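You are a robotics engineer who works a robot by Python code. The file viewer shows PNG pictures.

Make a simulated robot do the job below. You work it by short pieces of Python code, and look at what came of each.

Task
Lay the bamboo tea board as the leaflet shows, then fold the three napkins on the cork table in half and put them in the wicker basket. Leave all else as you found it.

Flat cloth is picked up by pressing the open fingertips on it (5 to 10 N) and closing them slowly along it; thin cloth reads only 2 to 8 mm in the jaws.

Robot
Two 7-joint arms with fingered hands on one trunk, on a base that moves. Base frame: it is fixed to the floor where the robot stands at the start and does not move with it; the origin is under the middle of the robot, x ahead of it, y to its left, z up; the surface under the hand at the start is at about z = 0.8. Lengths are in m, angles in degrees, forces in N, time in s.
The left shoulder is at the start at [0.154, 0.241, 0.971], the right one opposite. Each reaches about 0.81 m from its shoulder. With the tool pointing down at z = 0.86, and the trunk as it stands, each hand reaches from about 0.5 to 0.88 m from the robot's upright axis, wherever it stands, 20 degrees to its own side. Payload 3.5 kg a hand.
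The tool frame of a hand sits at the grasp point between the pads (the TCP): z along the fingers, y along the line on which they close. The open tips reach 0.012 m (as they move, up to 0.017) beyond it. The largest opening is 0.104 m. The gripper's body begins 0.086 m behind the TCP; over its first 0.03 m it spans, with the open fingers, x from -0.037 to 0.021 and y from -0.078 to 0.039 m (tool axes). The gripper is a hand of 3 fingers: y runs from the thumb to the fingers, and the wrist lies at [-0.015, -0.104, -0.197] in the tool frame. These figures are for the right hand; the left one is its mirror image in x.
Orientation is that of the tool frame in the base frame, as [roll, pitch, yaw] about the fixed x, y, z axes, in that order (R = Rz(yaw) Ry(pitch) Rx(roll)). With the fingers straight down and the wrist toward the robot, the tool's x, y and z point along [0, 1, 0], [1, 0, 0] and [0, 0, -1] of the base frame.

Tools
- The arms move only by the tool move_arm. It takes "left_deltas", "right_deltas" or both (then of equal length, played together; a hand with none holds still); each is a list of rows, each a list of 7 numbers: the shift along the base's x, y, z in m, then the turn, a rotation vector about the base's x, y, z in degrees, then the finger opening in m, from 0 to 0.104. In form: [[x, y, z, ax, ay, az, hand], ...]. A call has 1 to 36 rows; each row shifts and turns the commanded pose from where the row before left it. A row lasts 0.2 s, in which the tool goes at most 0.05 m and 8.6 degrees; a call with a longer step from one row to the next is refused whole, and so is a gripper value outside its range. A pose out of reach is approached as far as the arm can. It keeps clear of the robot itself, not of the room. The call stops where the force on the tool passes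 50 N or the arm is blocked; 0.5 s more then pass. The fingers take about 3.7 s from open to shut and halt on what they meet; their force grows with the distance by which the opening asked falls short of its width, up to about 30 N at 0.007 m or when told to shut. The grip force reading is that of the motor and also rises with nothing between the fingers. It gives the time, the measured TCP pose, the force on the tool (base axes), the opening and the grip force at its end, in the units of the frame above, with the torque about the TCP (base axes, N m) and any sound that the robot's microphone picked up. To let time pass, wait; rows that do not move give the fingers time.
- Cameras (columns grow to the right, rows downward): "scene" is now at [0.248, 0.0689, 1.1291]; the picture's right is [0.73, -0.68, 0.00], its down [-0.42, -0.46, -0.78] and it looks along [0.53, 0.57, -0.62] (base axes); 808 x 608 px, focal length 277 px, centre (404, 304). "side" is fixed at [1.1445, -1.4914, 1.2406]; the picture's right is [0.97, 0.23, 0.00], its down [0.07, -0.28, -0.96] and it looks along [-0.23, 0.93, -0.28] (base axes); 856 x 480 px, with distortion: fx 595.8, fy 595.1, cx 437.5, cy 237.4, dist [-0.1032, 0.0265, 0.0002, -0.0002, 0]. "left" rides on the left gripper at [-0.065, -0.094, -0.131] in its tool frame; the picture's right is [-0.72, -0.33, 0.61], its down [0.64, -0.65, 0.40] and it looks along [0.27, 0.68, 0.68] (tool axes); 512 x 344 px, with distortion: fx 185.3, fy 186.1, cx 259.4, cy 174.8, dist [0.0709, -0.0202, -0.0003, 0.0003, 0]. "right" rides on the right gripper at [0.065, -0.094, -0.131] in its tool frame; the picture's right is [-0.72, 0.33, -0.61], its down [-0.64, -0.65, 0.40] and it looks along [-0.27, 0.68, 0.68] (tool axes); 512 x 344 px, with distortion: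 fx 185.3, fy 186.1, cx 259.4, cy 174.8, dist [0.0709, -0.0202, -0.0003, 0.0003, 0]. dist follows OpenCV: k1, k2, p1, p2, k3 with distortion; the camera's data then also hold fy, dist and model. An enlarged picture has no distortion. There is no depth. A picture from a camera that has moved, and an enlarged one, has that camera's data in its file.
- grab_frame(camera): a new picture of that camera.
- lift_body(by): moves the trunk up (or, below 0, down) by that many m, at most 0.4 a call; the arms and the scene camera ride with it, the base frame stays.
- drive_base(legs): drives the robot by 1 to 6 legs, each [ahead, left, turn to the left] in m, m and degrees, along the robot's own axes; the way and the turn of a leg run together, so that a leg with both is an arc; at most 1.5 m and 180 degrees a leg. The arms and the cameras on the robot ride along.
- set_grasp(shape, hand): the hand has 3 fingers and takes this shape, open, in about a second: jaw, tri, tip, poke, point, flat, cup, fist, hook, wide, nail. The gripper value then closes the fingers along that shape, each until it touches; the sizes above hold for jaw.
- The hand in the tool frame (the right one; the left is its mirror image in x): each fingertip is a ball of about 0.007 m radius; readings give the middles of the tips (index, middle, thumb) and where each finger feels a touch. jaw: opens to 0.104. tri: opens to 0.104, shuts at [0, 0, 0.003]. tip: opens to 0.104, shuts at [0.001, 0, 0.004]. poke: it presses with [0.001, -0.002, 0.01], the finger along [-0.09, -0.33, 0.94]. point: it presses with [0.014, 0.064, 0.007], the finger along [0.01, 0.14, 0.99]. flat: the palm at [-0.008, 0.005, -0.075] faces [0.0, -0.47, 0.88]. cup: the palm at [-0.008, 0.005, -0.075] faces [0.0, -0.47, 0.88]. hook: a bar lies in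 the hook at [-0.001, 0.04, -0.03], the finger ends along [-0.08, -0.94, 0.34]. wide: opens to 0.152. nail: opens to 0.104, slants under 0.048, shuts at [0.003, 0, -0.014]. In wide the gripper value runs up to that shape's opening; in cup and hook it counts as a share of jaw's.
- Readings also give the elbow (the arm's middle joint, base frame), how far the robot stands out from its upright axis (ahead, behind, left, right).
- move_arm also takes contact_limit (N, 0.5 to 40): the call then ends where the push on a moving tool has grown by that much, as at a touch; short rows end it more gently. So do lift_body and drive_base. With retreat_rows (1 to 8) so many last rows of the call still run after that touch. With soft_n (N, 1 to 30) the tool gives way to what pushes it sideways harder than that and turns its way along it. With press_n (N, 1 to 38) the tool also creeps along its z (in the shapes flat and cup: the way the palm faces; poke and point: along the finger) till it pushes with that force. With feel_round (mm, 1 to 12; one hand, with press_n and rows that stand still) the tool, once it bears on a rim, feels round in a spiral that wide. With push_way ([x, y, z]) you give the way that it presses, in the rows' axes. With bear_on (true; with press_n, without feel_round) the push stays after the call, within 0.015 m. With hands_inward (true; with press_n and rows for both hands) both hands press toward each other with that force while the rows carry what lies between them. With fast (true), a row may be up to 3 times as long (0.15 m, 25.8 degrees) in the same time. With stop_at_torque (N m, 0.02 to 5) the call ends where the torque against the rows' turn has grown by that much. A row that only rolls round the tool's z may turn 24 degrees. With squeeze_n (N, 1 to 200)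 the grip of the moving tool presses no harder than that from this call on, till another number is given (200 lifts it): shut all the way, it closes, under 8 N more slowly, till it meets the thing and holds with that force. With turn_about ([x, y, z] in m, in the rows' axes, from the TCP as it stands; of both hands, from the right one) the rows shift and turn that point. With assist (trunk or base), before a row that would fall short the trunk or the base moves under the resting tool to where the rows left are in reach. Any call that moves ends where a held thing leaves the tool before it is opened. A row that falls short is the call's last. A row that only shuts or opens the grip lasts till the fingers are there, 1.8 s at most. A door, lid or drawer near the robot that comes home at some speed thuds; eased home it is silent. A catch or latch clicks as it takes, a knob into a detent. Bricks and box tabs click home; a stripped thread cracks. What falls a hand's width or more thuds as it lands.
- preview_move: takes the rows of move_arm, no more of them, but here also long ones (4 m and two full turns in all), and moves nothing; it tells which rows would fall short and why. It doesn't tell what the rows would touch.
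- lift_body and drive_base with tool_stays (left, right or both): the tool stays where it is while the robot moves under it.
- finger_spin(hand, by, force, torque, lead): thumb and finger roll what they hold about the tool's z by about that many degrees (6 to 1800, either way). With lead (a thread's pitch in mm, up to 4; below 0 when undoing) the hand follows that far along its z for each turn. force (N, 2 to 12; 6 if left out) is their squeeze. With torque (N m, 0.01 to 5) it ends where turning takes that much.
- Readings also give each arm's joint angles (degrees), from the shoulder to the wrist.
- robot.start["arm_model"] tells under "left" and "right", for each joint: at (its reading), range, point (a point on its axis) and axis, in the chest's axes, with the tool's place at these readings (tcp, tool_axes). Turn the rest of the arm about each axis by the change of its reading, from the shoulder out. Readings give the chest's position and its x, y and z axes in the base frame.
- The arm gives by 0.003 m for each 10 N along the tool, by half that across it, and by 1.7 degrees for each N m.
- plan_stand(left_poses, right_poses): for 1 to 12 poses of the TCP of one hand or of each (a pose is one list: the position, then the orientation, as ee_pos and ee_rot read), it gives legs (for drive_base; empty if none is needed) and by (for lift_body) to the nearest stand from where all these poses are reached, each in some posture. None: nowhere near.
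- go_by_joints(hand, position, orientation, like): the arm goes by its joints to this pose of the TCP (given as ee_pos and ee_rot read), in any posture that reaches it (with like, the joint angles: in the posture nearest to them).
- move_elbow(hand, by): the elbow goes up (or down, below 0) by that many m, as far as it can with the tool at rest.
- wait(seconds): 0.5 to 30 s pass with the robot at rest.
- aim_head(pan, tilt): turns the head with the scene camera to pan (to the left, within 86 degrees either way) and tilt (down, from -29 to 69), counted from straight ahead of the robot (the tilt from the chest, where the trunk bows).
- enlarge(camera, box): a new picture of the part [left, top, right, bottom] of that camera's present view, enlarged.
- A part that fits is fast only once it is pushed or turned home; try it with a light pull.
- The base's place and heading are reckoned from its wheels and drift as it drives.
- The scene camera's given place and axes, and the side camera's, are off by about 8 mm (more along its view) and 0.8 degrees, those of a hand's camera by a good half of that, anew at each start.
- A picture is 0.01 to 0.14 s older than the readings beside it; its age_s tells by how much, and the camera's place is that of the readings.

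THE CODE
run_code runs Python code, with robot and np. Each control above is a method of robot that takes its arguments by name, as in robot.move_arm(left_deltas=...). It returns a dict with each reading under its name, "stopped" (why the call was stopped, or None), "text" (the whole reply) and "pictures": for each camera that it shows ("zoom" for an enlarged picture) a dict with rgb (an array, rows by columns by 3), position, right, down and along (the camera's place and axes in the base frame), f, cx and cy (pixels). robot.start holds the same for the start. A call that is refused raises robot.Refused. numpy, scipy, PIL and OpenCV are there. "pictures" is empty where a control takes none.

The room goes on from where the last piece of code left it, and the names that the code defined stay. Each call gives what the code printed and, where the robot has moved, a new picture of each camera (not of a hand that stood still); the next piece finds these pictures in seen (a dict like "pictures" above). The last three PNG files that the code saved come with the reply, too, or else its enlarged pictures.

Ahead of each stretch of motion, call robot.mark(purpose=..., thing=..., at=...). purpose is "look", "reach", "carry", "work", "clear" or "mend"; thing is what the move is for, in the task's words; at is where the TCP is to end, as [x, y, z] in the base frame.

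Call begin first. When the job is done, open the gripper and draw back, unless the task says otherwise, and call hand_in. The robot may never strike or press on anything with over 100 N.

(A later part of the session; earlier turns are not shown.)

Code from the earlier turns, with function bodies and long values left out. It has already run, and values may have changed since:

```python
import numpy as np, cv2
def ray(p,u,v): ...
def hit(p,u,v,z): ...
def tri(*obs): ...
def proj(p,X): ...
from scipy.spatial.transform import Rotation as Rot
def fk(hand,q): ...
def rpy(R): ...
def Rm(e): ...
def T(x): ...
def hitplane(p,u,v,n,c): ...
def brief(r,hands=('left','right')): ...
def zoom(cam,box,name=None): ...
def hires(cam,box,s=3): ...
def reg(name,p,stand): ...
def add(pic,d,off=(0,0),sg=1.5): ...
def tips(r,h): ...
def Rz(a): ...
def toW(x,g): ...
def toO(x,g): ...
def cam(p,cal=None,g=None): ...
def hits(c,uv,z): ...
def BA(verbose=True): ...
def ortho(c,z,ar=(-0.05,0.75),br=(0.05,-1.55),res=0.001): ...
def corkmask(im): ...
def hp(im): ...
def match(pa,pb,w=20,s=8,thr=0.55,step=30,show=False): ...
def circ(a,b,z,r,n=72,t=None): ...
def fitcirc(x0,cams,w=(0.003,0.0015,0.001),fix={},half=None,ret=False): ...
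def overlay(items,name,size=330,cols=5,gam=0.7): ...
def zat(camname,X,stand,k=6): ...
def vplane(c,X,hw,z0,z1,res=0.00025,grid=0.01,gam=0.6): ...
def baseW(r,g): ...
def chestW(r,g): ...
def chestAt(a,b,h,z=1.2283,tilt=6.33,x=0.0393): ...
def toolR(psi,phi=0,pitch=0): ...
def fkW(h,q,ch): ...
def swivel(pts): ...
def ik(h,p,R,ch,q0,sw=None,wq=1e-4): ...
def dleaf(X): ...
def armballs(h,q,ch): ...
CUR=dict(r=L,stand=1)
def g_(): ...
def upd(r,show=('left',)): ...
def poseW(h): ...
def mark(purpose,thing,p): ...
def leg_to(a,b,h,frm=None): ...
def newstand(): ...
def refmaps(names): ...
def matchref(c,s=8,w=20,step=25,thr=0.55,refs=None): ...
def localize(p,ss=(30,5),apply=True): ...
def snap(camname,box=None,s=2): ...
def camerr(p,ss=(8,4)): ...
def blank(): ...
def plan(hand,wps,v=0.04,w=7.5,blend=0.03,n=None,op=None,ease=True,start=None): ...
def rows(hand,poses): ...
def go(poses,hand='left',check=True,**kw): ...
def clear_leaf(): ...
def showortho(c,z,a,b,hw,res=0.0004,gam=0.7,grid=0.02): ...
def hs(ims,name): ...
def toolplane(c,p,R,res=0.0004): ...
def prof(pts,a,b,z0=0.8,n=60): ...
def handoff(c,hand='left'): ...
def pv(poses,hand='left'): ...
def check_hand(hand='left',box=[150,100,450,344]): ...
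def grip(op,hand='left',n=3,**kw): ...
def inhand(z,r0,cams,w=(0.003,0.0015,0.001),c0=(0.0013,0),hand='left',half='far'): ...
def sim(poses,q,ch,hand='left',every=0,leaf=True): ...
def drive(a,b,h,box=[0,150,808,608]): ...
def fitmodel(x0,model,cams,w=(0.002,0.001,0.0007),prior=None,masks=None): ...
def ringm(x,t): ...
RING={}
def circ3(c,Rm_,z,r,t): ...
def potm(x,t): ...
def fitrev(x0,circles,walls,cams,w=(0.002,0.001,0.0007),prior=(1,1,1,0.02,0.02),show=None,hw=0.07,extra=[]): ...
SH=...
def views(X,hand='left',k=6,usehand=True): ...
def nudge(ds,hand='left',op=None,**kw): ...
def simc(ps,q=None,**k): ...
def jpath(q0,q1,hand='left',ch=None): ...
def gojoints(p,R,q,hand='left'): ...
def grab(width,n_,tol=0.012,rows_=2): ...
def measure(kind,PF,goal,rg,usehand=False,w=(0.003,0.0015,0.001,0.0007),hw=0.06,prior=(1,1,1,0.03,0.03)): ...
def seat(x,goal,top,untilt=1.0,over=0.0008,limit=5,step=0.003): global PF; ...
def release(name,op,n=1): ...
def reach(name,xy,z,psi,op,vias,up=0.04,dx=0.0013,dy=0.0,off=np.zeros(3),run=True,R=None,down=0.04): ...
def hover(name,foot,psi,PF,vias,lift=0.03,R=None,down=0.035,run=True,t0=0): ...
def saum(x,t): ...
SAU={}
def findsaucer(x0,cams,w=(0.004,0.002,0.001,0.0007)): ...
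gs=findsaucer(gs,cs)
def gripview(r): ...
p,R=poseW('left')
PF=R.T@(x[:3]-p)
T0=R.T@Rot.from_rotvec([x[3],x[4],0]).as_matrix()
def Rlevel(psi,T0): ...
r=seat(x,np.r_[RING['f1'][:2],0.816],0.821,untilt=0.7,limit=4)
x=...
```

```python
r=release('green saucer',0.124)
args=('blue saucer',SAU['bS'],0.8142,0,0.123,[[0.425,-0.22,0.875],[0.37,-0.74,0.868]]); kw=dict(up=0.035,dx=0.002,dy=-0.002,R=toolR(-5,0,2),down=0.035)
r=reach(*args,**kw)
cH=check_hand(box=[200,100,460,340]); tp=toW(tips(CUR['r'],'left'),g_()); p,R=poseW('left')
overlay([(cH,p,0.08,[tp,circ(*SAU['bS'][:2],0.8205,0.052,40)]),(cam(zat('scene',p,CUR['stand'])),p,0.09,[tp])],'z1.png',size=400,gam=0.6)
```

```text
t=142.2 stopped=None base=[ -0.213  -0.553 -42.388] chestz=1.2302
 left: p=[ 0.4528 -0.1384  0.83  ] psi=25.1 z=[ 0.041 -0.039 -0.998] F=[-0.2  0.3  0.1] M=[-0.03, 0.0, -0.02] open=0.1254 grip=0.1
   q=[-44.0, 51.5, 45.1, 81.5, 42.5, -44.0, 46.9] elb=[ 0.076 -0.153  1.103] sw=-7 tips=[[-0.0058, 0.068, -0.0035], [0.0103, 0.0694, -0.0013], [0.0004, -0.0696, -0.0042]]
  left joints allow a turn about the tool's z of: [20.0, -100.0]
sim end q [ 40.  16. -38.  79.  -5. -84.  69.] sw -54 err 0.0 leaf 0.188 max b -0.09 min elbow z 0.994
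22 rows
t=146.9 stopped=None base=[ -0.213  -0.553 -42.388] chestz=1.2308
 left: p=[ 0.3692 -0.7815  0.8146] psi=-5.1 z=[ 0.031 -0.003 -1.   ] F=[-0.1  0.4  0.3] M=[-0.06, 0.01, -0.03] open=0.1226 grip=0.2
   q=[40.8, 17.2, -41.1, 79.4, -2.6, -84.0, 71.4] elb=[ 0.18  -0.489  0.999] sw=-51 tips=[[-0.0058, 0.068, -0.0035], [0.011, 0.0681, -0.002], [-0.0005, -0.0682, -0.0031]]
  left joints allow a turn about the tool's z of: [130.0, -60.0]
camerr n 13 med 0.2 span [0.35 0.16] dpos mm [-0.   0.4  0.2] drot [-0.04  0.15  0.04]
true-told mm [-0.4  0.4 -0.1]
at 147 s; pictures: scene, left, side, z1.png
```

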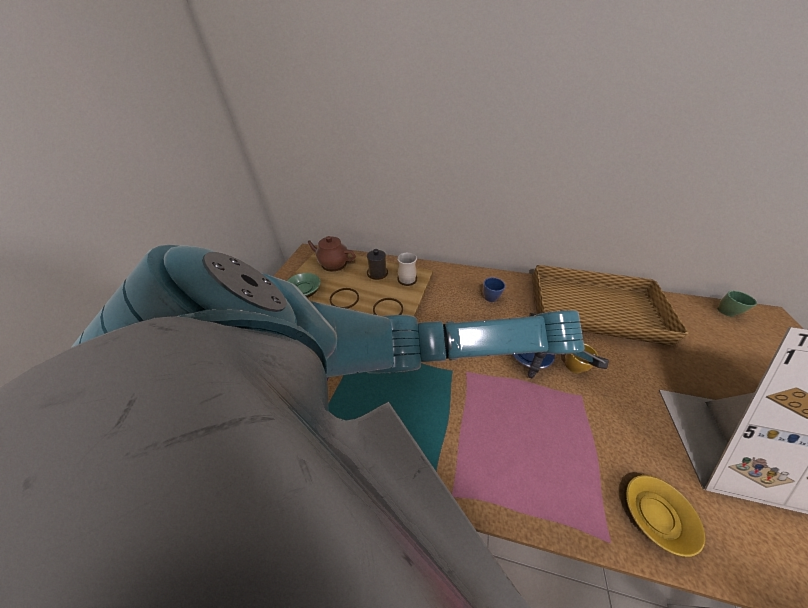

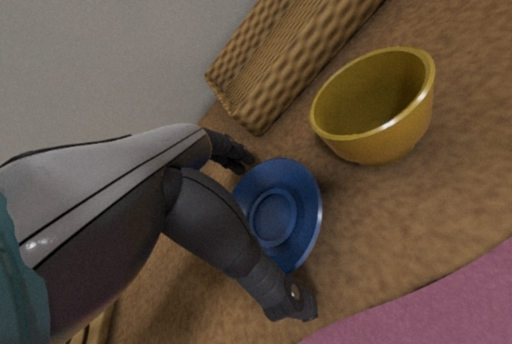

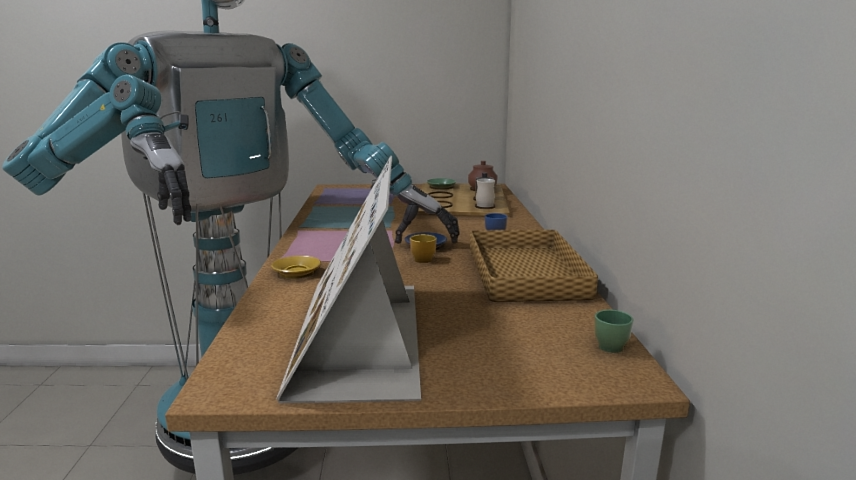

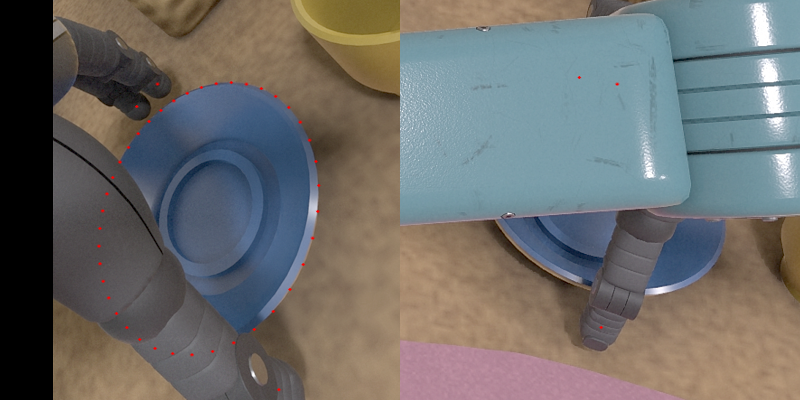

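```python
def takesaucer(name,xy,goal):
    global PF
    r=grab(0.104,8,tol=0.014); p,R=poseW('left'); PF=R.T@(np.r_[xy[:2],0.8]-p); t0=np.array(r['left_touch'])
    mark('carry',name,np.r_[goal[:2],0.831]); r=nudge([[0,0,0.001],[0,0,0.0015],[0,0,0.002],[0,0,0.003],[0,0,0.004]])
    t1=np.array(r['left_touch']); assert t1.shape==(3,3) and t1[2,2]<-0.005 and t1[0,2]<-0.002, 'slipping'
takesaucer('blue saucer',SAU['bS'],RING['f2'])
r=hover('blue saucer',np.r_[RING['f2'][:2],0.8265],6,PF,[[0.378,-0.70,0.858],[0.42,-0.34,0.858]],lift=0.015,down=0.014,R=Rlevel(6,T0))
x,cs=measure('saucer',PF,np.r_[RING['f2'][:2],0.821],0.0375,usehand=True,hw=0.075,w=(0.004,0.002,0.001,0.0007),prior=(1,1,1,0.1,0.1))
```

```text
t=148.8 stopped=None base=[ -0.213  -0.553 -42.388] chestz=1.2308
 left: p=[ 0.3691 -0.7812  0.8157] psi=-5.0 z=[ 0.029 -0.004 -1.   ] F=[-0.2  0.8  2.6] M=[-0.15, 0.1, -0.06] open=0.0994 grip=8.0
   q=[40.9, 17.3, -41.1, 79.6, -2.5, -84.2, 71.4] elb=[ 0.181 -0.488  0.999] sw=-51 tips=[[-0.0069, 0.0573, 0.0029], [0.011, 0.053, 0.0033], [0.0, -0.06, 0.0011]]
  left_touch: [[-0.0058, 0.0496, -0.0041], [0.0109, 0.0485, 0.0003], [-0.0007, -0.051, -0.0071]] | left joints allow a turn about the tool's z of: [130.0, -60.0]
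t=150.2 stopped=None base=[ -0.213  -0.553 -42.388] chestz=1.2308
 left: p=[ 0.3692 -0.7806  0.8262] psi=-5.0 z=[ 0.031 -0.004 -1.   ] F=[-0.3  0.6 -1.9] M=[-0.08, -0.1, -0.04] open=0.0994 grip=7.9
   q=[41.1, 17.6, -40.6, 81.4, -2.2, -86.0, 70.7] elb=[ 0.183 -0.487  1.001] sw=-51 tips=[[-0.0069, 0.0573, 0.0029], [0.011, 0.053, 0.0033], [-0.0006, -0.059, 0.0023]]
  left_touch: [[-0.0056, 0.0497, -0.0034], [0.0106, 0.0492, 0.0013], [-0.0009, -0.0515, -0.0063]] | left joints allow a turn about the tool's z of: [130.0, -60.0]
sim end q [-45.  53.  39. 101.  38. -47.  49.] sw -6 err 0.0 leaf 0.19 max b -0.096 min elbow z 0.999
18 rows
t=154.3 stopped=None base=[ -0.213  -0.553 -42.388] chestz=1.2304
 left: p=[ 0.4387 -0.2729  0.8421] psi=6.1 z=[ 0.025 -0.036 -0.999] F=[-1.2  0.  -0.9] M=[0.03, -0.13, 0.01] open=0.0997 grip=7.4
   q=[-45.8, 53.9, 39.2, 101.0, 37.5, -47.0, 49.9] elb=[ 0.082 -0.151  1.11 ] sw=-5 tips=[[-0.0057, 0.057, 0.0033], [0.011, 0.053, 0.0033], [0.0009, -0.059, 0.0023]]
  left_touch: [[-0.0059, 0.0498, -0.0038], [0.0106, 0.0489, 0.0005], [0.0004, -0.0512, -0.0055]] | left joints allow a turn about the tool's z of: [20.0, -160.0]
fit [ 0.4391 -0.2713  0.8255] tilt [-0.1 -0.7] med 0.21 n 467
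guess [ 0.4372 -0.2724  0.8264] foot - goal mm [2.4 0.8 4.5]
at 154 s; pictures: scene, left, side, z1.png
```

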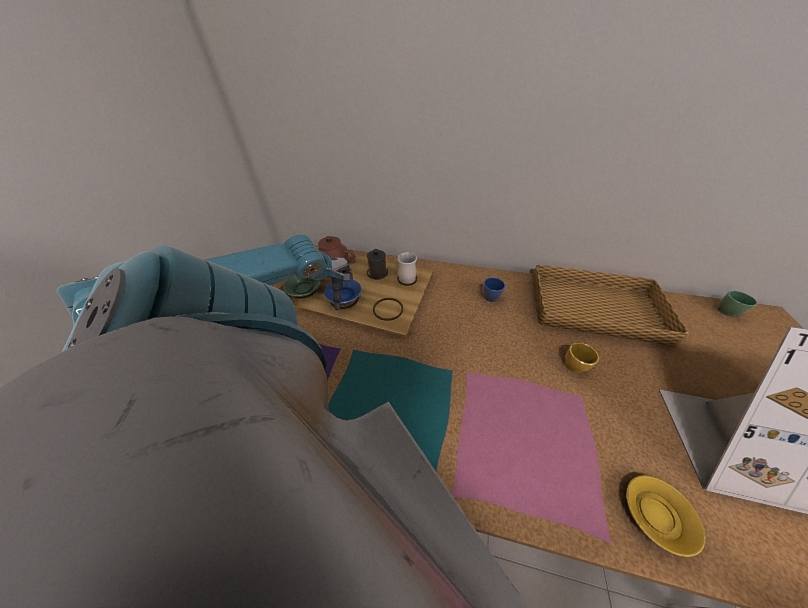

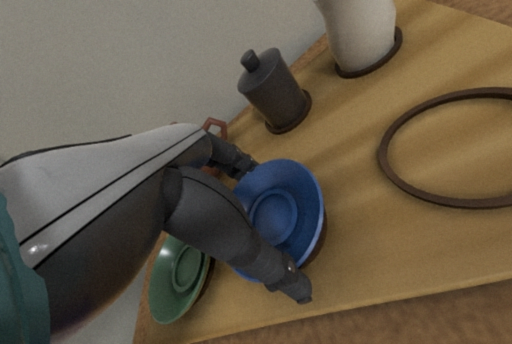

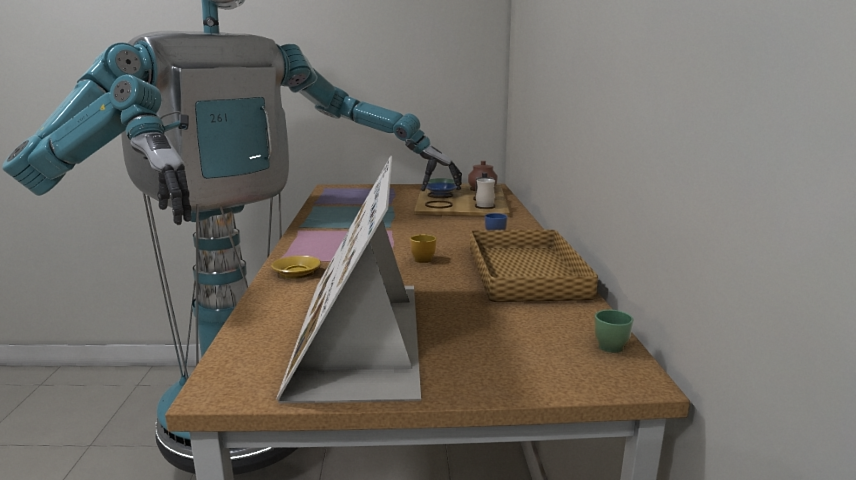

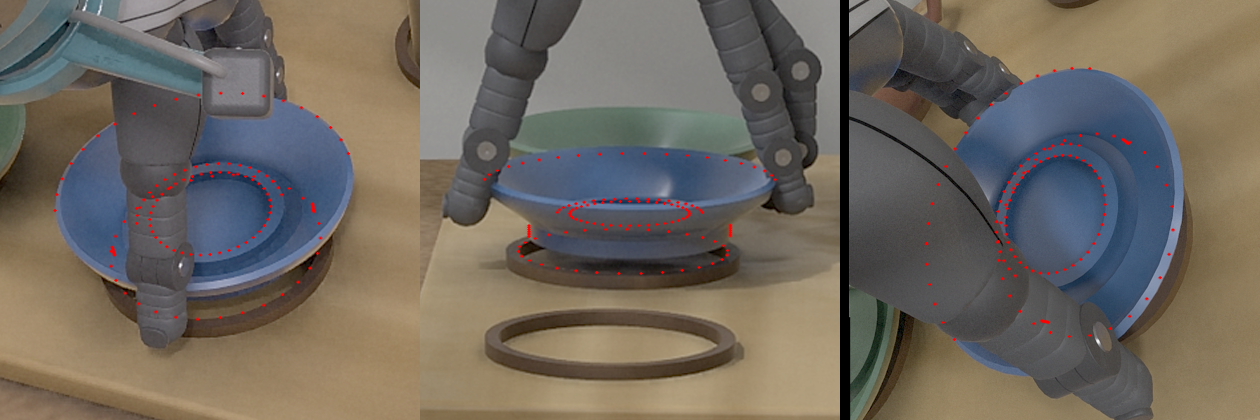

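```python
def refit(kind,x,cs,rg,goal,hw=0.075,tries=((0,0,0),(0,-0.0015,0),(0,0.0015,0),(0,0,0.001))):
    best=None; import io,contextlib
    for d in tries:
        b=io.StringIO()
        with contextlib.redirect_stdout(b): y=fitrev(x+np.r_[d,0,0],*SH[kind],cs,w=(0.002,0.0012,0.0008,0.0006),prior=(1,1,1,0.1,0.1))
        s=b.getvalue().split(); sc=float(s[-3])/int(s[-1])**1.5; print(b.getvalue().strip())
        if best is None or sc<best[0]: best=(sc,y)
    y=fitrev(best[1],*SH[kind],cs,w=(0.0006,),prior=(1,1,1,0.1,0.1),show='z1.png',hw=hw,extra=[circ(*goal,rg,30)]); print('foot - goal',np.round((y[:3]-goal)*1000,1)); return y
x=refit('saucer',x,cs,0.0375,np.r_[RING['f2'][:2],0.821])
r=seat(x,np.r_[RING['f2'][:2],0.816],0.821,untilt=0.7,limit=4)
x,cs=measure('saucer',PF,np.r_[RING['f2'][:2],0.821],0.0375,usehand=True,hw=0.075,w=(0.002,0.001,0.0007),prior=(1,1,1,0.1,0.1))
```

```text
fit [ 0.4391 -0.2713  0.8255] tilt [-0.2 -0.7] med 0.21 n 460
fit [ 0.4391 -0.2713  0.8254] tilt [-0.2 -0.7] med 0.22 n 460
fit [ 0.4391 -0.2713  0.8255] tilt [-0.2 -0.7] med 0.22 n 458
fit [ 0.4389 -0.2712  0.8259] tilt [ 0.8 -0.6] med 0.24 n 465
fit [ 0.4391 -0.2713  0.8254] tilt [-0.1 -0.7] med 0.22 n 458
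foot - goal [2.4 0.8 4.4]
t=155.7 stopped=None base=[ -0.213  -0.553 -42.388] chestz=1.2304
 left: p=[ 0.4365 -0.2742  0.8323] psi=6.1 z=[ 0.016 -0.039 -0.999] F=[-0.   0.7 -1.5] M=[-0.09, -0.07, -0.04] open=0.0997 grip=7.8
   q=[-44.7, 53.7, 37.2, 100.0, 37.0, -46.2, 50.2] elb=[ 0.083 -0.153  1.107] sw=-4 tips=[[-0.0057, 0.057, 0.0033], [0.011, 0.053, 0.0033], [0.0009, -0.059, 0.0023]]
  left_touch: [[-0.0063, 0.0499, -0.0023], [0.0107, 0.049, 0.0011], [0.0001, -0.0513, -0.0063]] | left joints allow a turn about the tool's z of: [20.0, -160.0]
fit [ 0.4368 -0.2726  0.8157] tilt [-0.2 -0.3] med 0.15 n 430
guess [ 0.4367 -0.2726  0.8156] foot - goal mm [ 0.1 -0.6 -5.3]
at 156 s; pictures: scene, left, side, z1.png
```

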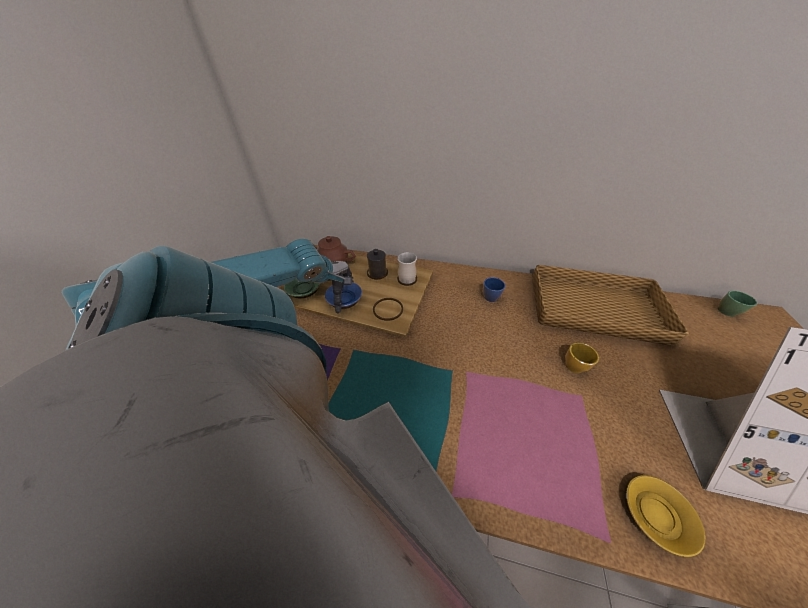

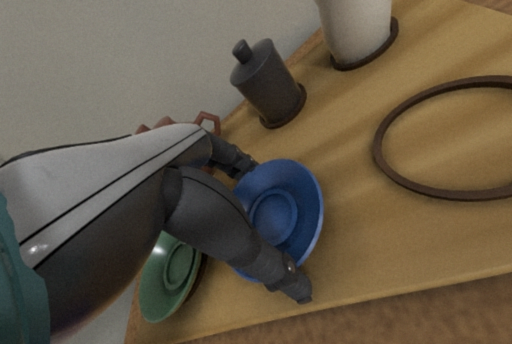

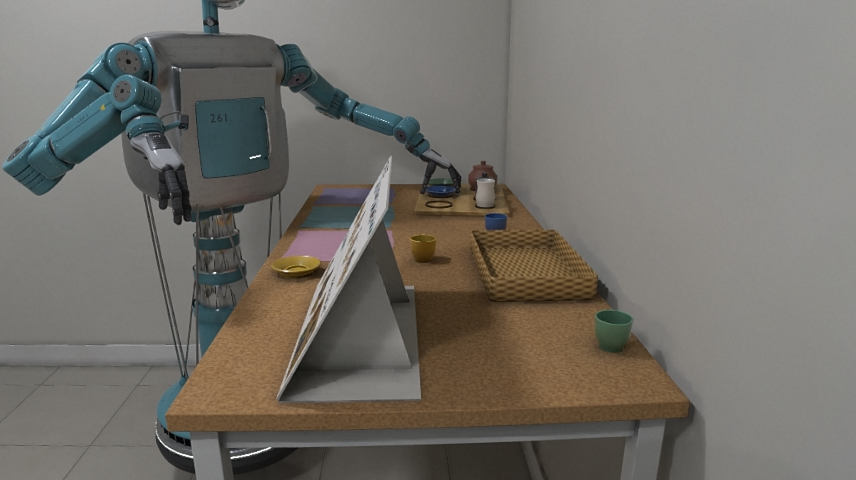

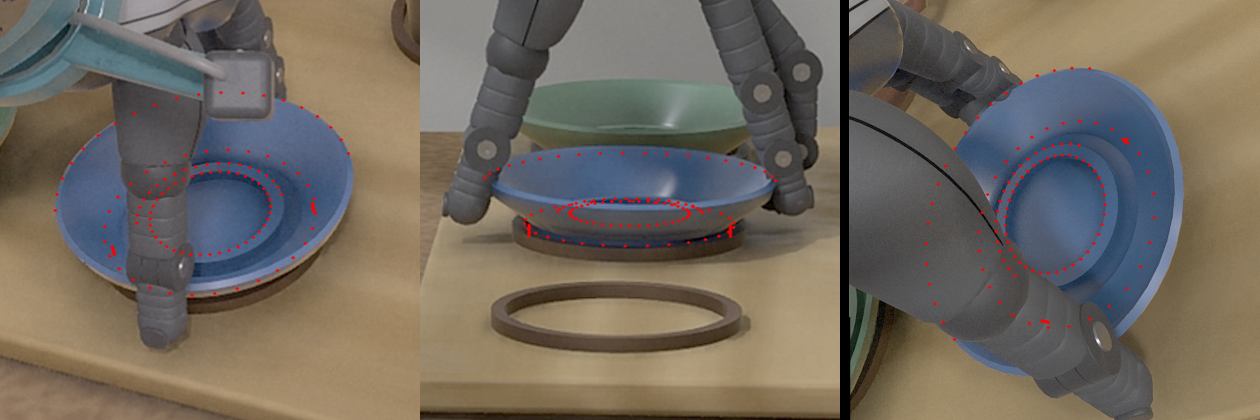

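```python
r=nudge([[0,0,-0.0012]],contact_limit=4)
r=release('blue saucer',0.124)
args=('yellow saucer',SAU['yS'],0.8142,0,0.123,[[0.41,-0.35,0.872],[0.29,-0.70,0.868],[0.10,-0.925,0.865]]); kw=dict(up=0.035,dx=0.002,dy=-0.002,R=toolR(-70,0,2),down=0.035)
r=reach(*args,**kw); clear_leaf()
cH=check_hand(box=[200,100,460,340]); tp=toW(tips(CUR['r'],'left'),g_()); p,R=poseW('left')
overlay([(cH,p,0.08,[tp,circ(*SAU['yS'][:2],0.8205,0.052,40)]),(cam(zat('side',[0.44,-0.22,0.83],-1)),[0.44,-0.24,0.83],0.08,[circ(*RING['f2'][:2],0.8365,0.052,40),circ(*RING['f1'][:2],0.8365,0.052,40)])],'z1.png',size=500,gam=0.6)
```

```text
t=156.1 stopped=None base=[ -0.213  -0.553 -42.388] chestz=1.2304
 left: p=[ 0.4366 -0.2742  0.8319] psi=6.1 z=[ 0.018 -0.038 -0.999] F=[-0.9  1.  -0.4] M=[-0.06, -0.19, -0.04] open=0.0997 grip=7.8
   q=[-44.6, 53.7, 37.1, 99.9, 36.9, -46.2, 50.3] elb=[ 0.083 -0.153  1.106] sw=-4 tips=[[-0.0057, 0.057, 0.0033], [0.011, 0.053, 0.0033], [0.0016, -0.0604, 0.0018]]
  left_touch: [[-0.0062, 0.0503, -0.0038], [0.0108, 0.0493, 0.0007], [0.0002, -0.0506, -0.0066]] | left joints allow a turn about the tool's z of: [20.0, -160.0]
t=157.7 stopped=None base=[ -0.213  -0.553 -42.388] chestz=1.2304
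 left: p=[ 0.4366 -0.2741  0.8313] psi=6.1 z=[ 0.016 -0.039 -0.999] F=[-0.5  0.2 -0.4] M=[-0.01, -0.08, 0.0] open=0.1238 grip=0.0
   q=[-44.5, 53.7, 37.0, 99.9, 36.9, -46.1, 50.3] elb=[ 0.083 -0.153  1.106] sw=-4 tips=[[-0.0059, 0.0692, -0.0025], [0.0104, 0.0688, -0.0021], [-0.0011, -0.0693, -0.0041]]
  left joints allow a turn about the tool's z of: [20.0, -160.0]
sim end q [ 40.  -5. -58.  77.   6. -66.  33.] sw -61 err 0.0 leaf 0.097 max b -0.093 min elbow z 0.973
25 rows
t=163.0 stopped=None base=[ -0.213  -0.554 -42.388] chestz=1.2304
 left: p=[ 0.0825 -0.9602  0.8142] psi=-70.3 z=[ 0.015 -0.036 -0.999] F=[0.1 0.5 0.4] M=[-0.05, 0.04, -0.01] open=0.1232 grip=0.1
   q=[46.4, -1.3, -67.0, 77.0, 11.2, -64.3, 41.5] elb=[ 0.124 -0.578  1.006] sw=-49 tips=[[-0.0059, 0.0692, -0.0025], [0.0115, 0.0679, -0.0018], [-0.0003, -0.0684, -0.0047]]
  left joints allow a turn about the tool's z of: [80.0, -40.0]
leaflet room 0.098
camerr n 17 med 0.17 span [0.08 0.18] dpos mm [0.3 1.3 0.3] drot [0.06 0.14 0.08]
true-told mm [ 0.1  1.6 -0. ]
at 163 s; pictures: scene, left, side, z1.png
```

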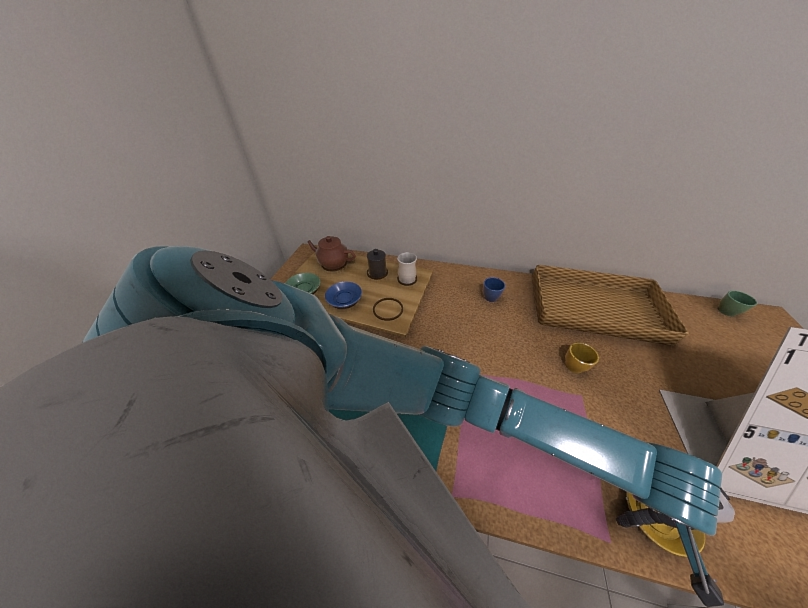

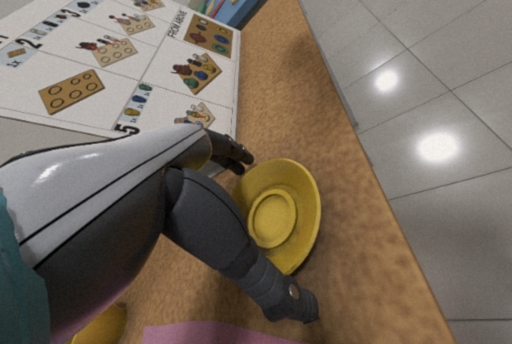

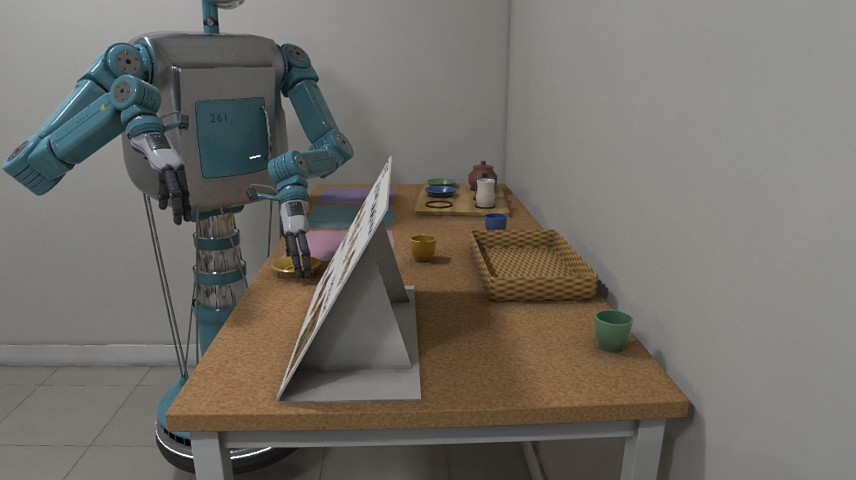

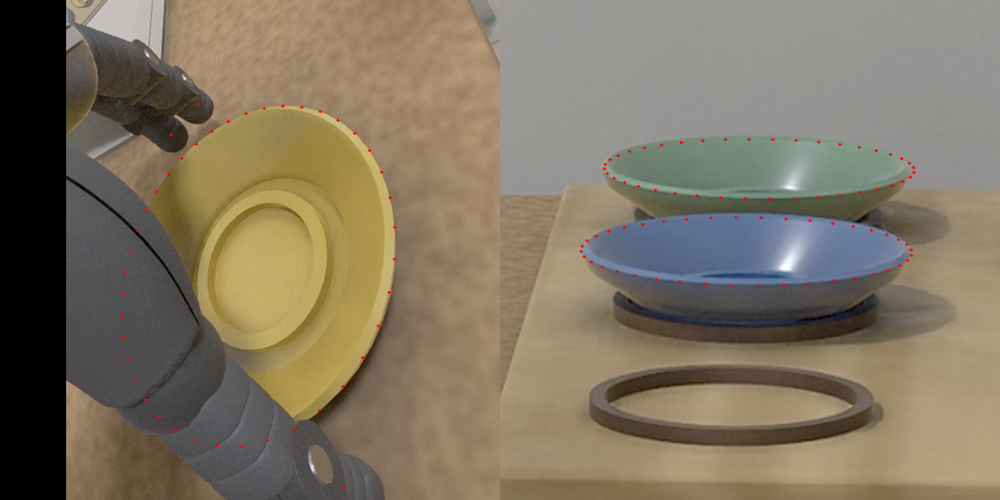

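```python
takesaucer('yellow saucer',SAU['yS'],RING['f3'])
r=hover('yellow saucer',np.r_[RING['f3'][:2],0.8265],0,PF,[[0.11,-0.90,0.85],[0.29,-0.68,0.856],[0.405,-0.46,0.858]],lift=0.012,down=0.014,R=Rlevel(0,T0))
x,cs=measure('saucer',PF,np.r_[RING['f3'][:2],0.821],0.0375,usehand=True,hw=0.075,w=(0.004,0.002,0.001,0.0007),prior=(1,1,1,0.1,0.1))
```

```text
t=165.0 stopped=None base=[ -0.213  -0.553 -42.388] chestz=1.2304
 left: p=[ 0.0819 -0.9593  0.8159] psi=-70.3 z=[ 0.012 -0.029 -1.   ] F=[-1.   2.1  4.1] M=[0.14, 0.13, 0.01] open=0.0974 grip=8.1
   q=[46.6, -1.3, -66.9, 77.2, 11.6, -64.9, 41.3] elb=[ 0.125 -0.578  1.006] sw=-49 tips=[[-0.0062, 0.0584, 0.0022], [0.0106, 0.0529, 0.0038], [0.0005, -0.0601, -0.0005]]
  left_touch: [[-0.0055, 0.0514, -0.005], [0.0105, 0.0493, 0.0], [-0.0005, -0.0496, -0.0068]] | left joints allow a turn about the tool's z of: [80.0, -40.0]
t=166.4 stopped=None base=[ -0.213  -0.553 -42.388] chestz=1.2305
 left: p=[ 0.0823 -0.9603  0.8276] psi=-70.2 z=[ 0.015 -0.036 -0.999] F=[-0.2 -0.7  3. ] M=[-0.01, 0.05, 0.02] open=0.0935 grip=7.4
   q=[47.1, -1.1, -66.3, 79.1, 11.9, -66.5, 41.1] elb=[ 0.127 -0.579  1.008] sw=-49 tips=[[-0.0062, 0.0549, 0.0048], [0.0107, 0.0518, 0.0049], [-0.0001, -0.0551, 0.0024]]
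  left_touch: [[-0.005, 0.0482, -0.0051], [0.0102, 0.0469, 0.0003], [0.0001, -0.051, 0.0067]] | left joints allow a turn about the tool's z of: [80.0, -40.0]
Traceback (most recent call last):
  File "code66", line 1, in <module>
    takesaucer('yellow saucer',SAU['yS'],RING['f3'])
    ~~~~~~~~~~^^^^^^^^^^^^^^^^^^^^^^^^^^^^^^^^^^^^^^
  File "code63", line 5, in takesaucer
    t1=np.array(r['left_touch']); assert t1.shape==(3,3) and t1[2,2]<-0.005 and t1[0,2]<-0.002, 'slipping'
                                         ^^^^^^^^^^^^^^^^^^^^^^^^^^^^^^^^^^^^^^^^^^^^^^^^^^^^^
AssertionError: slipping
at 166 s; pictures: scene, left, side
```

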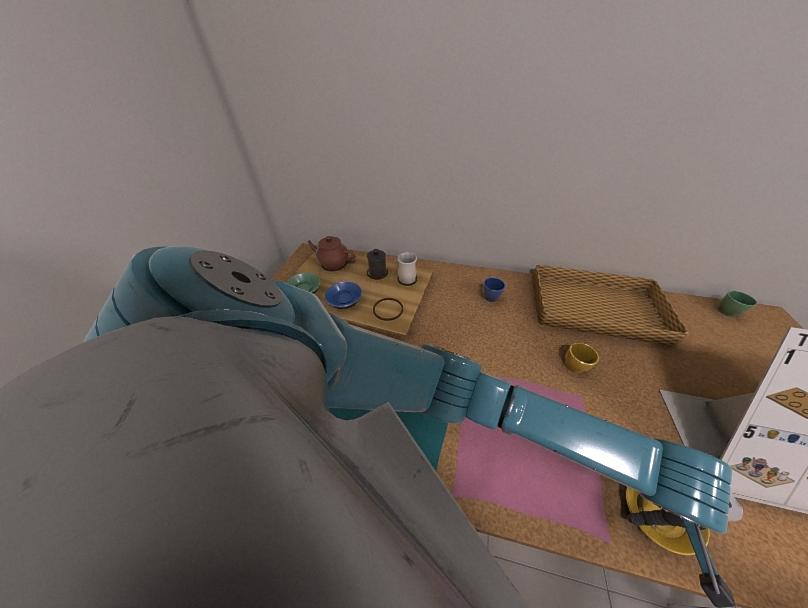

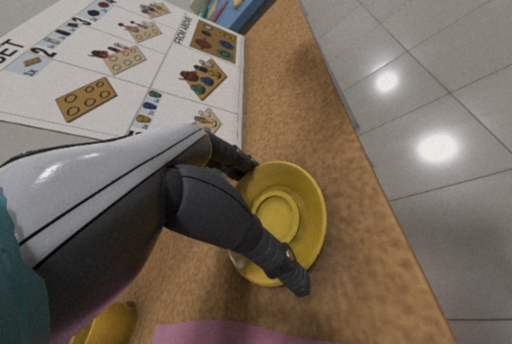

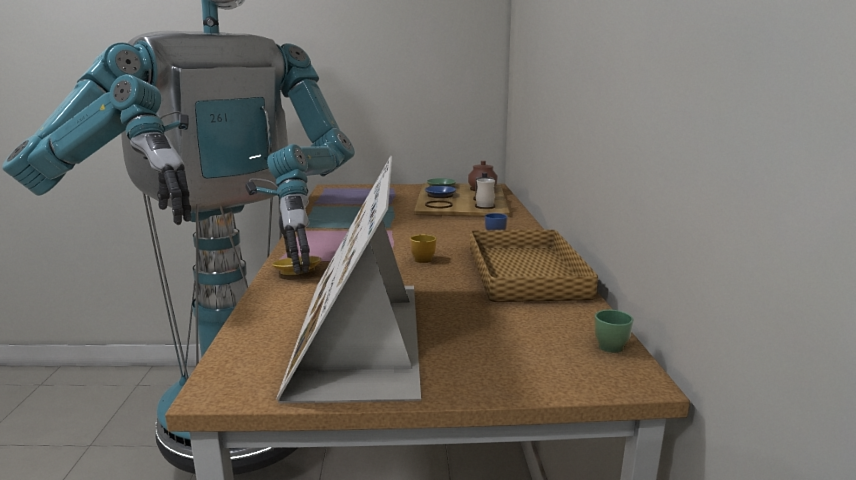

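```python
p,R=poseW('left'); mark('mend','yellow saucer',p-[0,0,0.011])
r=go([(p-[0,0,z],R,o) for z,o in((0.001,0.098),(0.003,0.103),(0.005,0.108),(0.007,0.114),(0.008,0.120),(0.008,0.126))],check=False)
cs=views([0.084,-0.957,0.81]); ys=findsaucer([*SAU['yS'][:2],0.8],cs[1:]); ys=findsaucer(ys,cs[1:])
```

```text
t=169.2 stopped=None base=[ -0.213  -0.553 -42.388] chestz=1.2304
 left: p=[ 0.0829 -0.9596  0.8177] psi=-70.3 z=[ 0.015 -0.036 -0.999] F=[ 0.   0.5 -0.4] M=[-0.1, 0.0, 0.01] open=0.1196 grip=0.1
   q=[46.4, -1.1, -66.6, 77.8, 11.3, -65.0, 41.2] elb=[ 0.125 -0.577  1.006] sw=-49 tips=[[-0.0065, 0.0683, -0.0025], [0.0106, 0.0694, -0.002], [-0.0003, -0.0694, -0.0045]]
  left joints allow a turn about the tool's z of: [80.0, -40.0]
fit [ 0.0863 -0.9559  0.7995] tilt [-0. -0.] med 0.3 n 281
fit [ 0.0863 -0.9559  0.7995] tilt [-0. -0.] med 0.3 n 291
at 170 s; pictures: scene, left, side, z2.png
```

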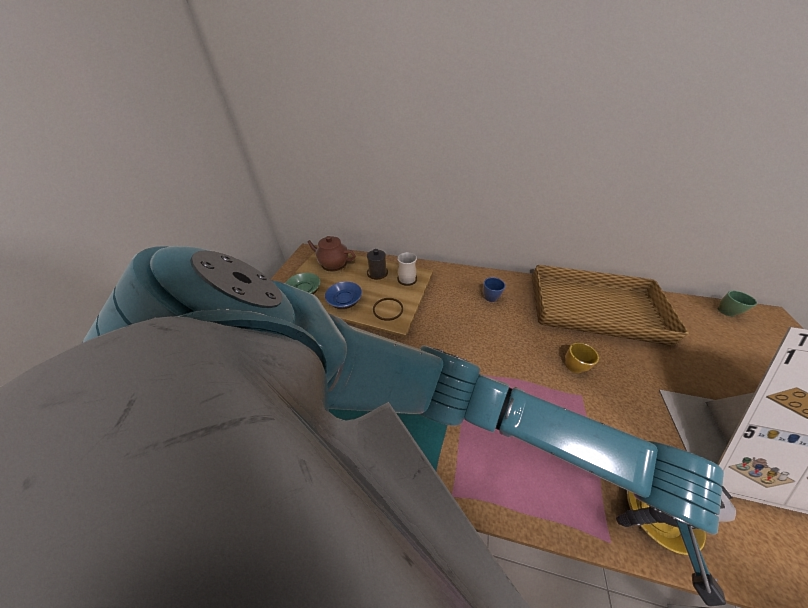

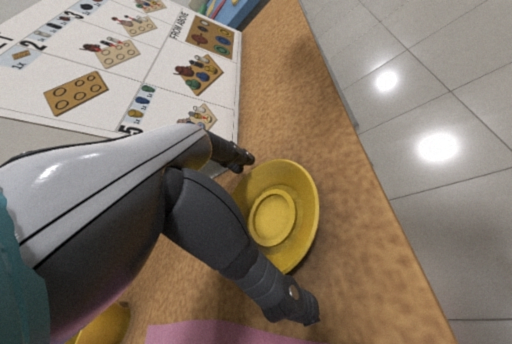

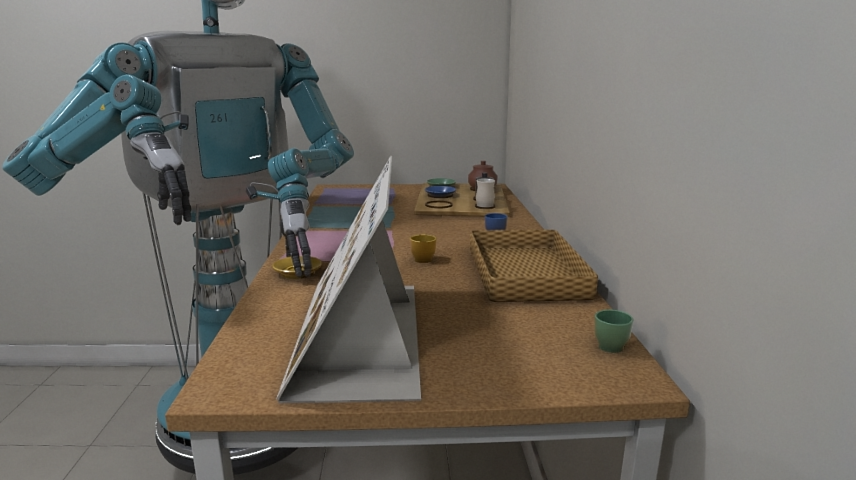

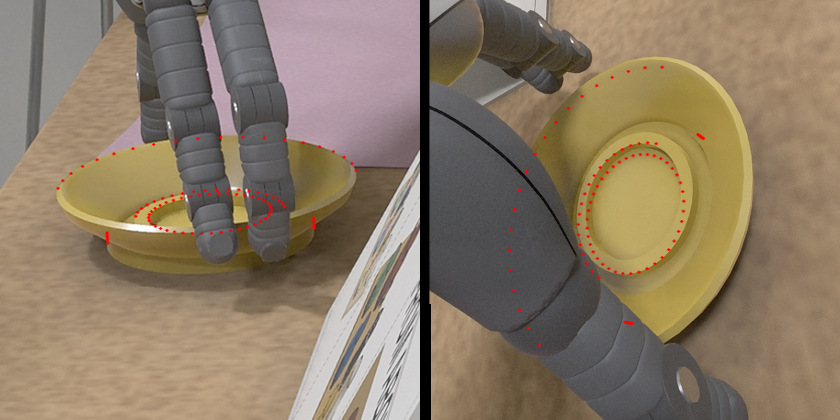

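```python
for db in(-0.003,-0.005):
    ys=findsaucer([0.0862,-0.9559+db,0.8],cs[2:],w=(0.002,0.001,0.0007))
p,R=poseW('left'); print(R.T@(ys[:3]-p))
```

```text
fit [ 0.0866 -0.9605  0.8   ] tilt [-0. -0.] med 0.07 n 201
fit [ 0.0866 -0.9605  0.8   ] tilt [-0. -0.] med 0.07 n 201
[0.0031 0.0014 0.0178]
at 170 s; pictures: z2.png
```

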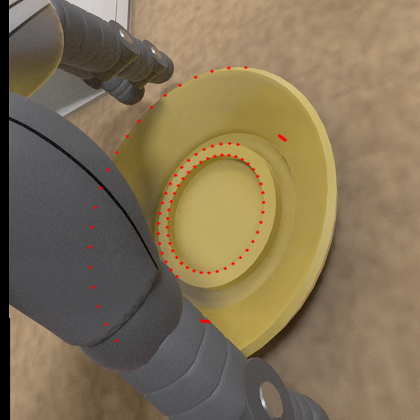

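```python
R=toolR(-70.3,0,3); tgt=np.r_[ys[:2],0.8148]-R@[0.002,-0.0045,0]; tgt[2]=0.8148
p,R0=poseW('left'); r=go([(p+(tgt-p)*0.5,toolR(-70.3,0,2.5),0.126),(tgt,R,0.126)],check=False)
r=grab(0.104,6,tol=0.014); p,R=poseW('left'); PF=R.T@(np.r_[ys[:2],0.8]-p); print(PF)
hs([snap('left',[200,120,360,330],3)['rgb']],'z1.png')
```

```text
t=172.8 stopped=None base=[ -0.213  -0.553 -42.388] chestz=1.2304
 left: p=[ 0.086  -0.9656  0.8152] psi=-70.3 z=[ 0.018 -0.044 -0.999] F=[0.1 0.7 0.4] M=[-0.1, 0.03, -0.01] open=0.1196 grip=0.2
   q=[46.8, -1.8, -66.5, 75.6, 11.1, -63.3, 40.9] elb=[ 0.123 -0.581  1.007] sw=-49 tips=[[-0.0065, 0.0683, -0.0025], [0.0106, 0.0694, -0.002], [-0.0003, -0.0694, -0.0045]]
  left joints allow a turn about the tool's z of: [80.0, -40.0]
t=175.2 stopped=None base=[ -0.213  -0.553 -42.388] chestz=1.2304
 left: p=[ 0.0859 -0.9653  0.8155] psi=-70.3 z=[ 0.017 -0.042 -0.999] F=[-0.3  2.2  0.6] M=[-0.14, 0.01, 0.0] open=0.0983 grip=5.8
   q=[46.8, -1.8, -66.4, 75.6, 11.3, -63.4, 40.8] elb=[ 0.123 -0.581  1.007] sw=-49 tips=[[-0.0061, 0.0497, 0.0046], [0.0114, 0.0466, 0.0031], [-0.0015, -0.0615, 0.0002]]
  left_touch: [[-0.0056, 0.0446, -0.004], [0.0109, 0.043, 0.0003], [-0.0007, -0.056, -0.008]] | left joints allow a turn about the tool's z of: [80.0, -40.0]
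[ 0.0022 -0.005   0.0153]
at 175 s; pictures: scene, left, side, z1.png
```

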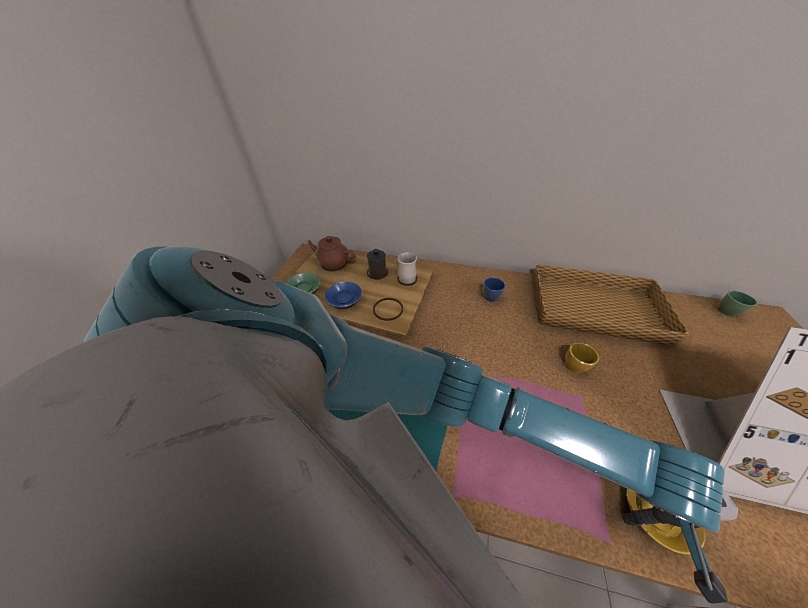

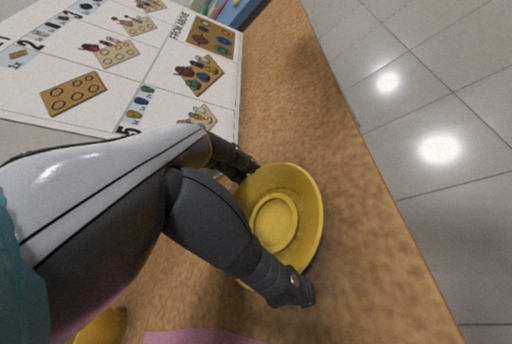

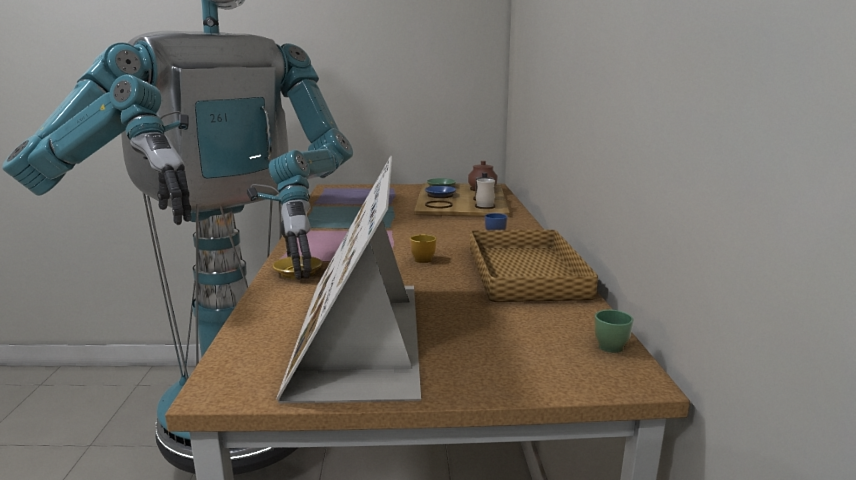

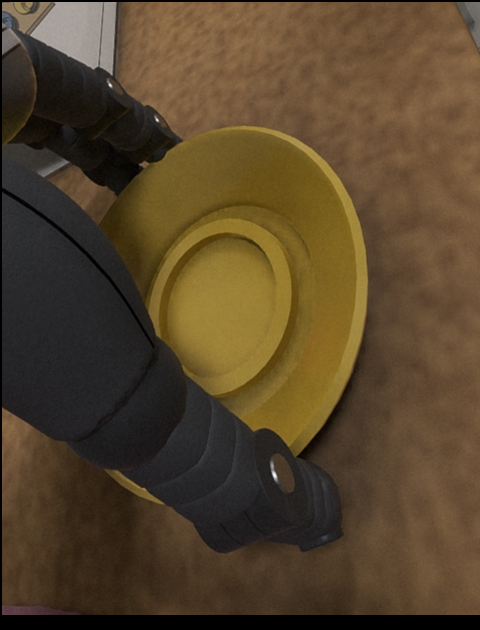

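```python
mark('carry','yellow saucer',np.r_[RING['f3'][:2],0.831]); r=nudge([[0,0,0.001],[0,0,0.0015],[0,0,0.002],[0,0,0.003],[0,0,0.004]])
t1=np.array(r['left_touch']); assert t1.shape==(3,3) and t1[2,2]<-0.005 and t1[0,2]<-0.001, 'slipping'
r=hover('yellow saucer',np.r_[RING['f3'][:2],0.8268],0,PF,[[0.11,-0.90,0.85],[0.29,-0.68,0.856],[0.405,-0.46,0.858]],lift=0.012,down=0.014,R=toolR(0,0,2.5))
x,cs=measure('saucer',PF,np.r_[RING['f3'][:2],0.821],0.0375,usehand=True,hw=0.075,w=(0.004,0.002,0.001,0.0007),prior=(1,1,1,0.1,0.1))
x=refit('saucer',x,cs,0.0375,np.r_[RING['f3'][:2],0.821])
```

```text
t=176.6 stopped=None base=[ -0.213  -0.553 -42.388] chestz=1.2304
 left: p=[ 0.0858 -0.9653  0.8262] psi=-70.2 z=[ 0.018 -0.044 -0.999] F=[-0.3  0.8 -1.5] M=[-0.14, -0.07, 0.02] open=0.0969 grip=5.9
   q=[47.2, -1.6, -66.0, 77.5, 11.7, -65.2, 40.7] elb=[ 0.126 -0.581  1.009] sw=-49 tips=[[-0.0059, 0.0495, 0.0043], [0.0114, 0.0466, 0.0031], [0.0003, -0.0626, -0.0003]]
  left_touch: [[-0.0051, 0.0452, -0.0037], [0.0102, 0.0429, 0.0004], [0.0009, -0.0571, -0.0068]] | left joints allow a turn about the tool's z of: [80.0, -40.0]
sim end q [ -6.  93. -30. 112.  20. -48. 106.] sw 31 err 0.0 leaf 0.099 max b -0.154 min elbow z 0.987
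21 rows
t=181.1 stopped=None base=[ -0.213  -0.553 -42.388] chestz=1.2308
 left: p=[ 0.428  -0.4087  0.842 ] psi=-0.0 z=[ 0.044  0.005 -0.999] F=[-0.4  0.3 -1.1] M=[-0.04, -0.05, -0.01] open=0.0969 grip=6.2
   q=[-10.9, 92.3, -25.7, 111.7, 20.6, -48.4, 105.9] elb=[ 0.218 -0.21   1.221] sw=31 tips=[[-0.0059, 0.0495, 0.0043], [0.0114, 0.0466, 0.0031], [0.0003, -0.0626, -0.0003]]
  left_touch: [[-0.0052, 0.0445, -0.0037], [0.0099, 0.043, 0.0013], [0.0001, -0.0574, -0.007]] | left joints allow a turn about the tool's z of: [360.0, -130.0]
fit [ 0.4229 -0.4055  0.8266] tilt [ 1.3 -1. ] med 0.12 n 513
guess [ 0.4237 -0.4065  0.8265] foot - goal mm [-0.6  0.9  5.6]
fit [ 0.423  -0.4054  0.8266] tilt [ 1.3 -1. ] med 0.12 n 487
fit [ 0.423  -0.4055  0.8266] tilt [ 1.3 -1. ] med 0.12 n 486
fit [ 0.4229 -0.4054  0.8266] tilt [ 1.3 -1. ] med 0.13 n 484
fit [ 0.4229 -0.4055  0.8266] tilt [ 1.3 -1. ] med 0.13 n 484
fit [ 0.423  -0.4054  0.8266] tilt [ 1.4 -1. ] med 0.1 n 484
foot - goal [-0.6  0.9  5.6]
at 181 s; pictures: scene, left, side, z1.png
```

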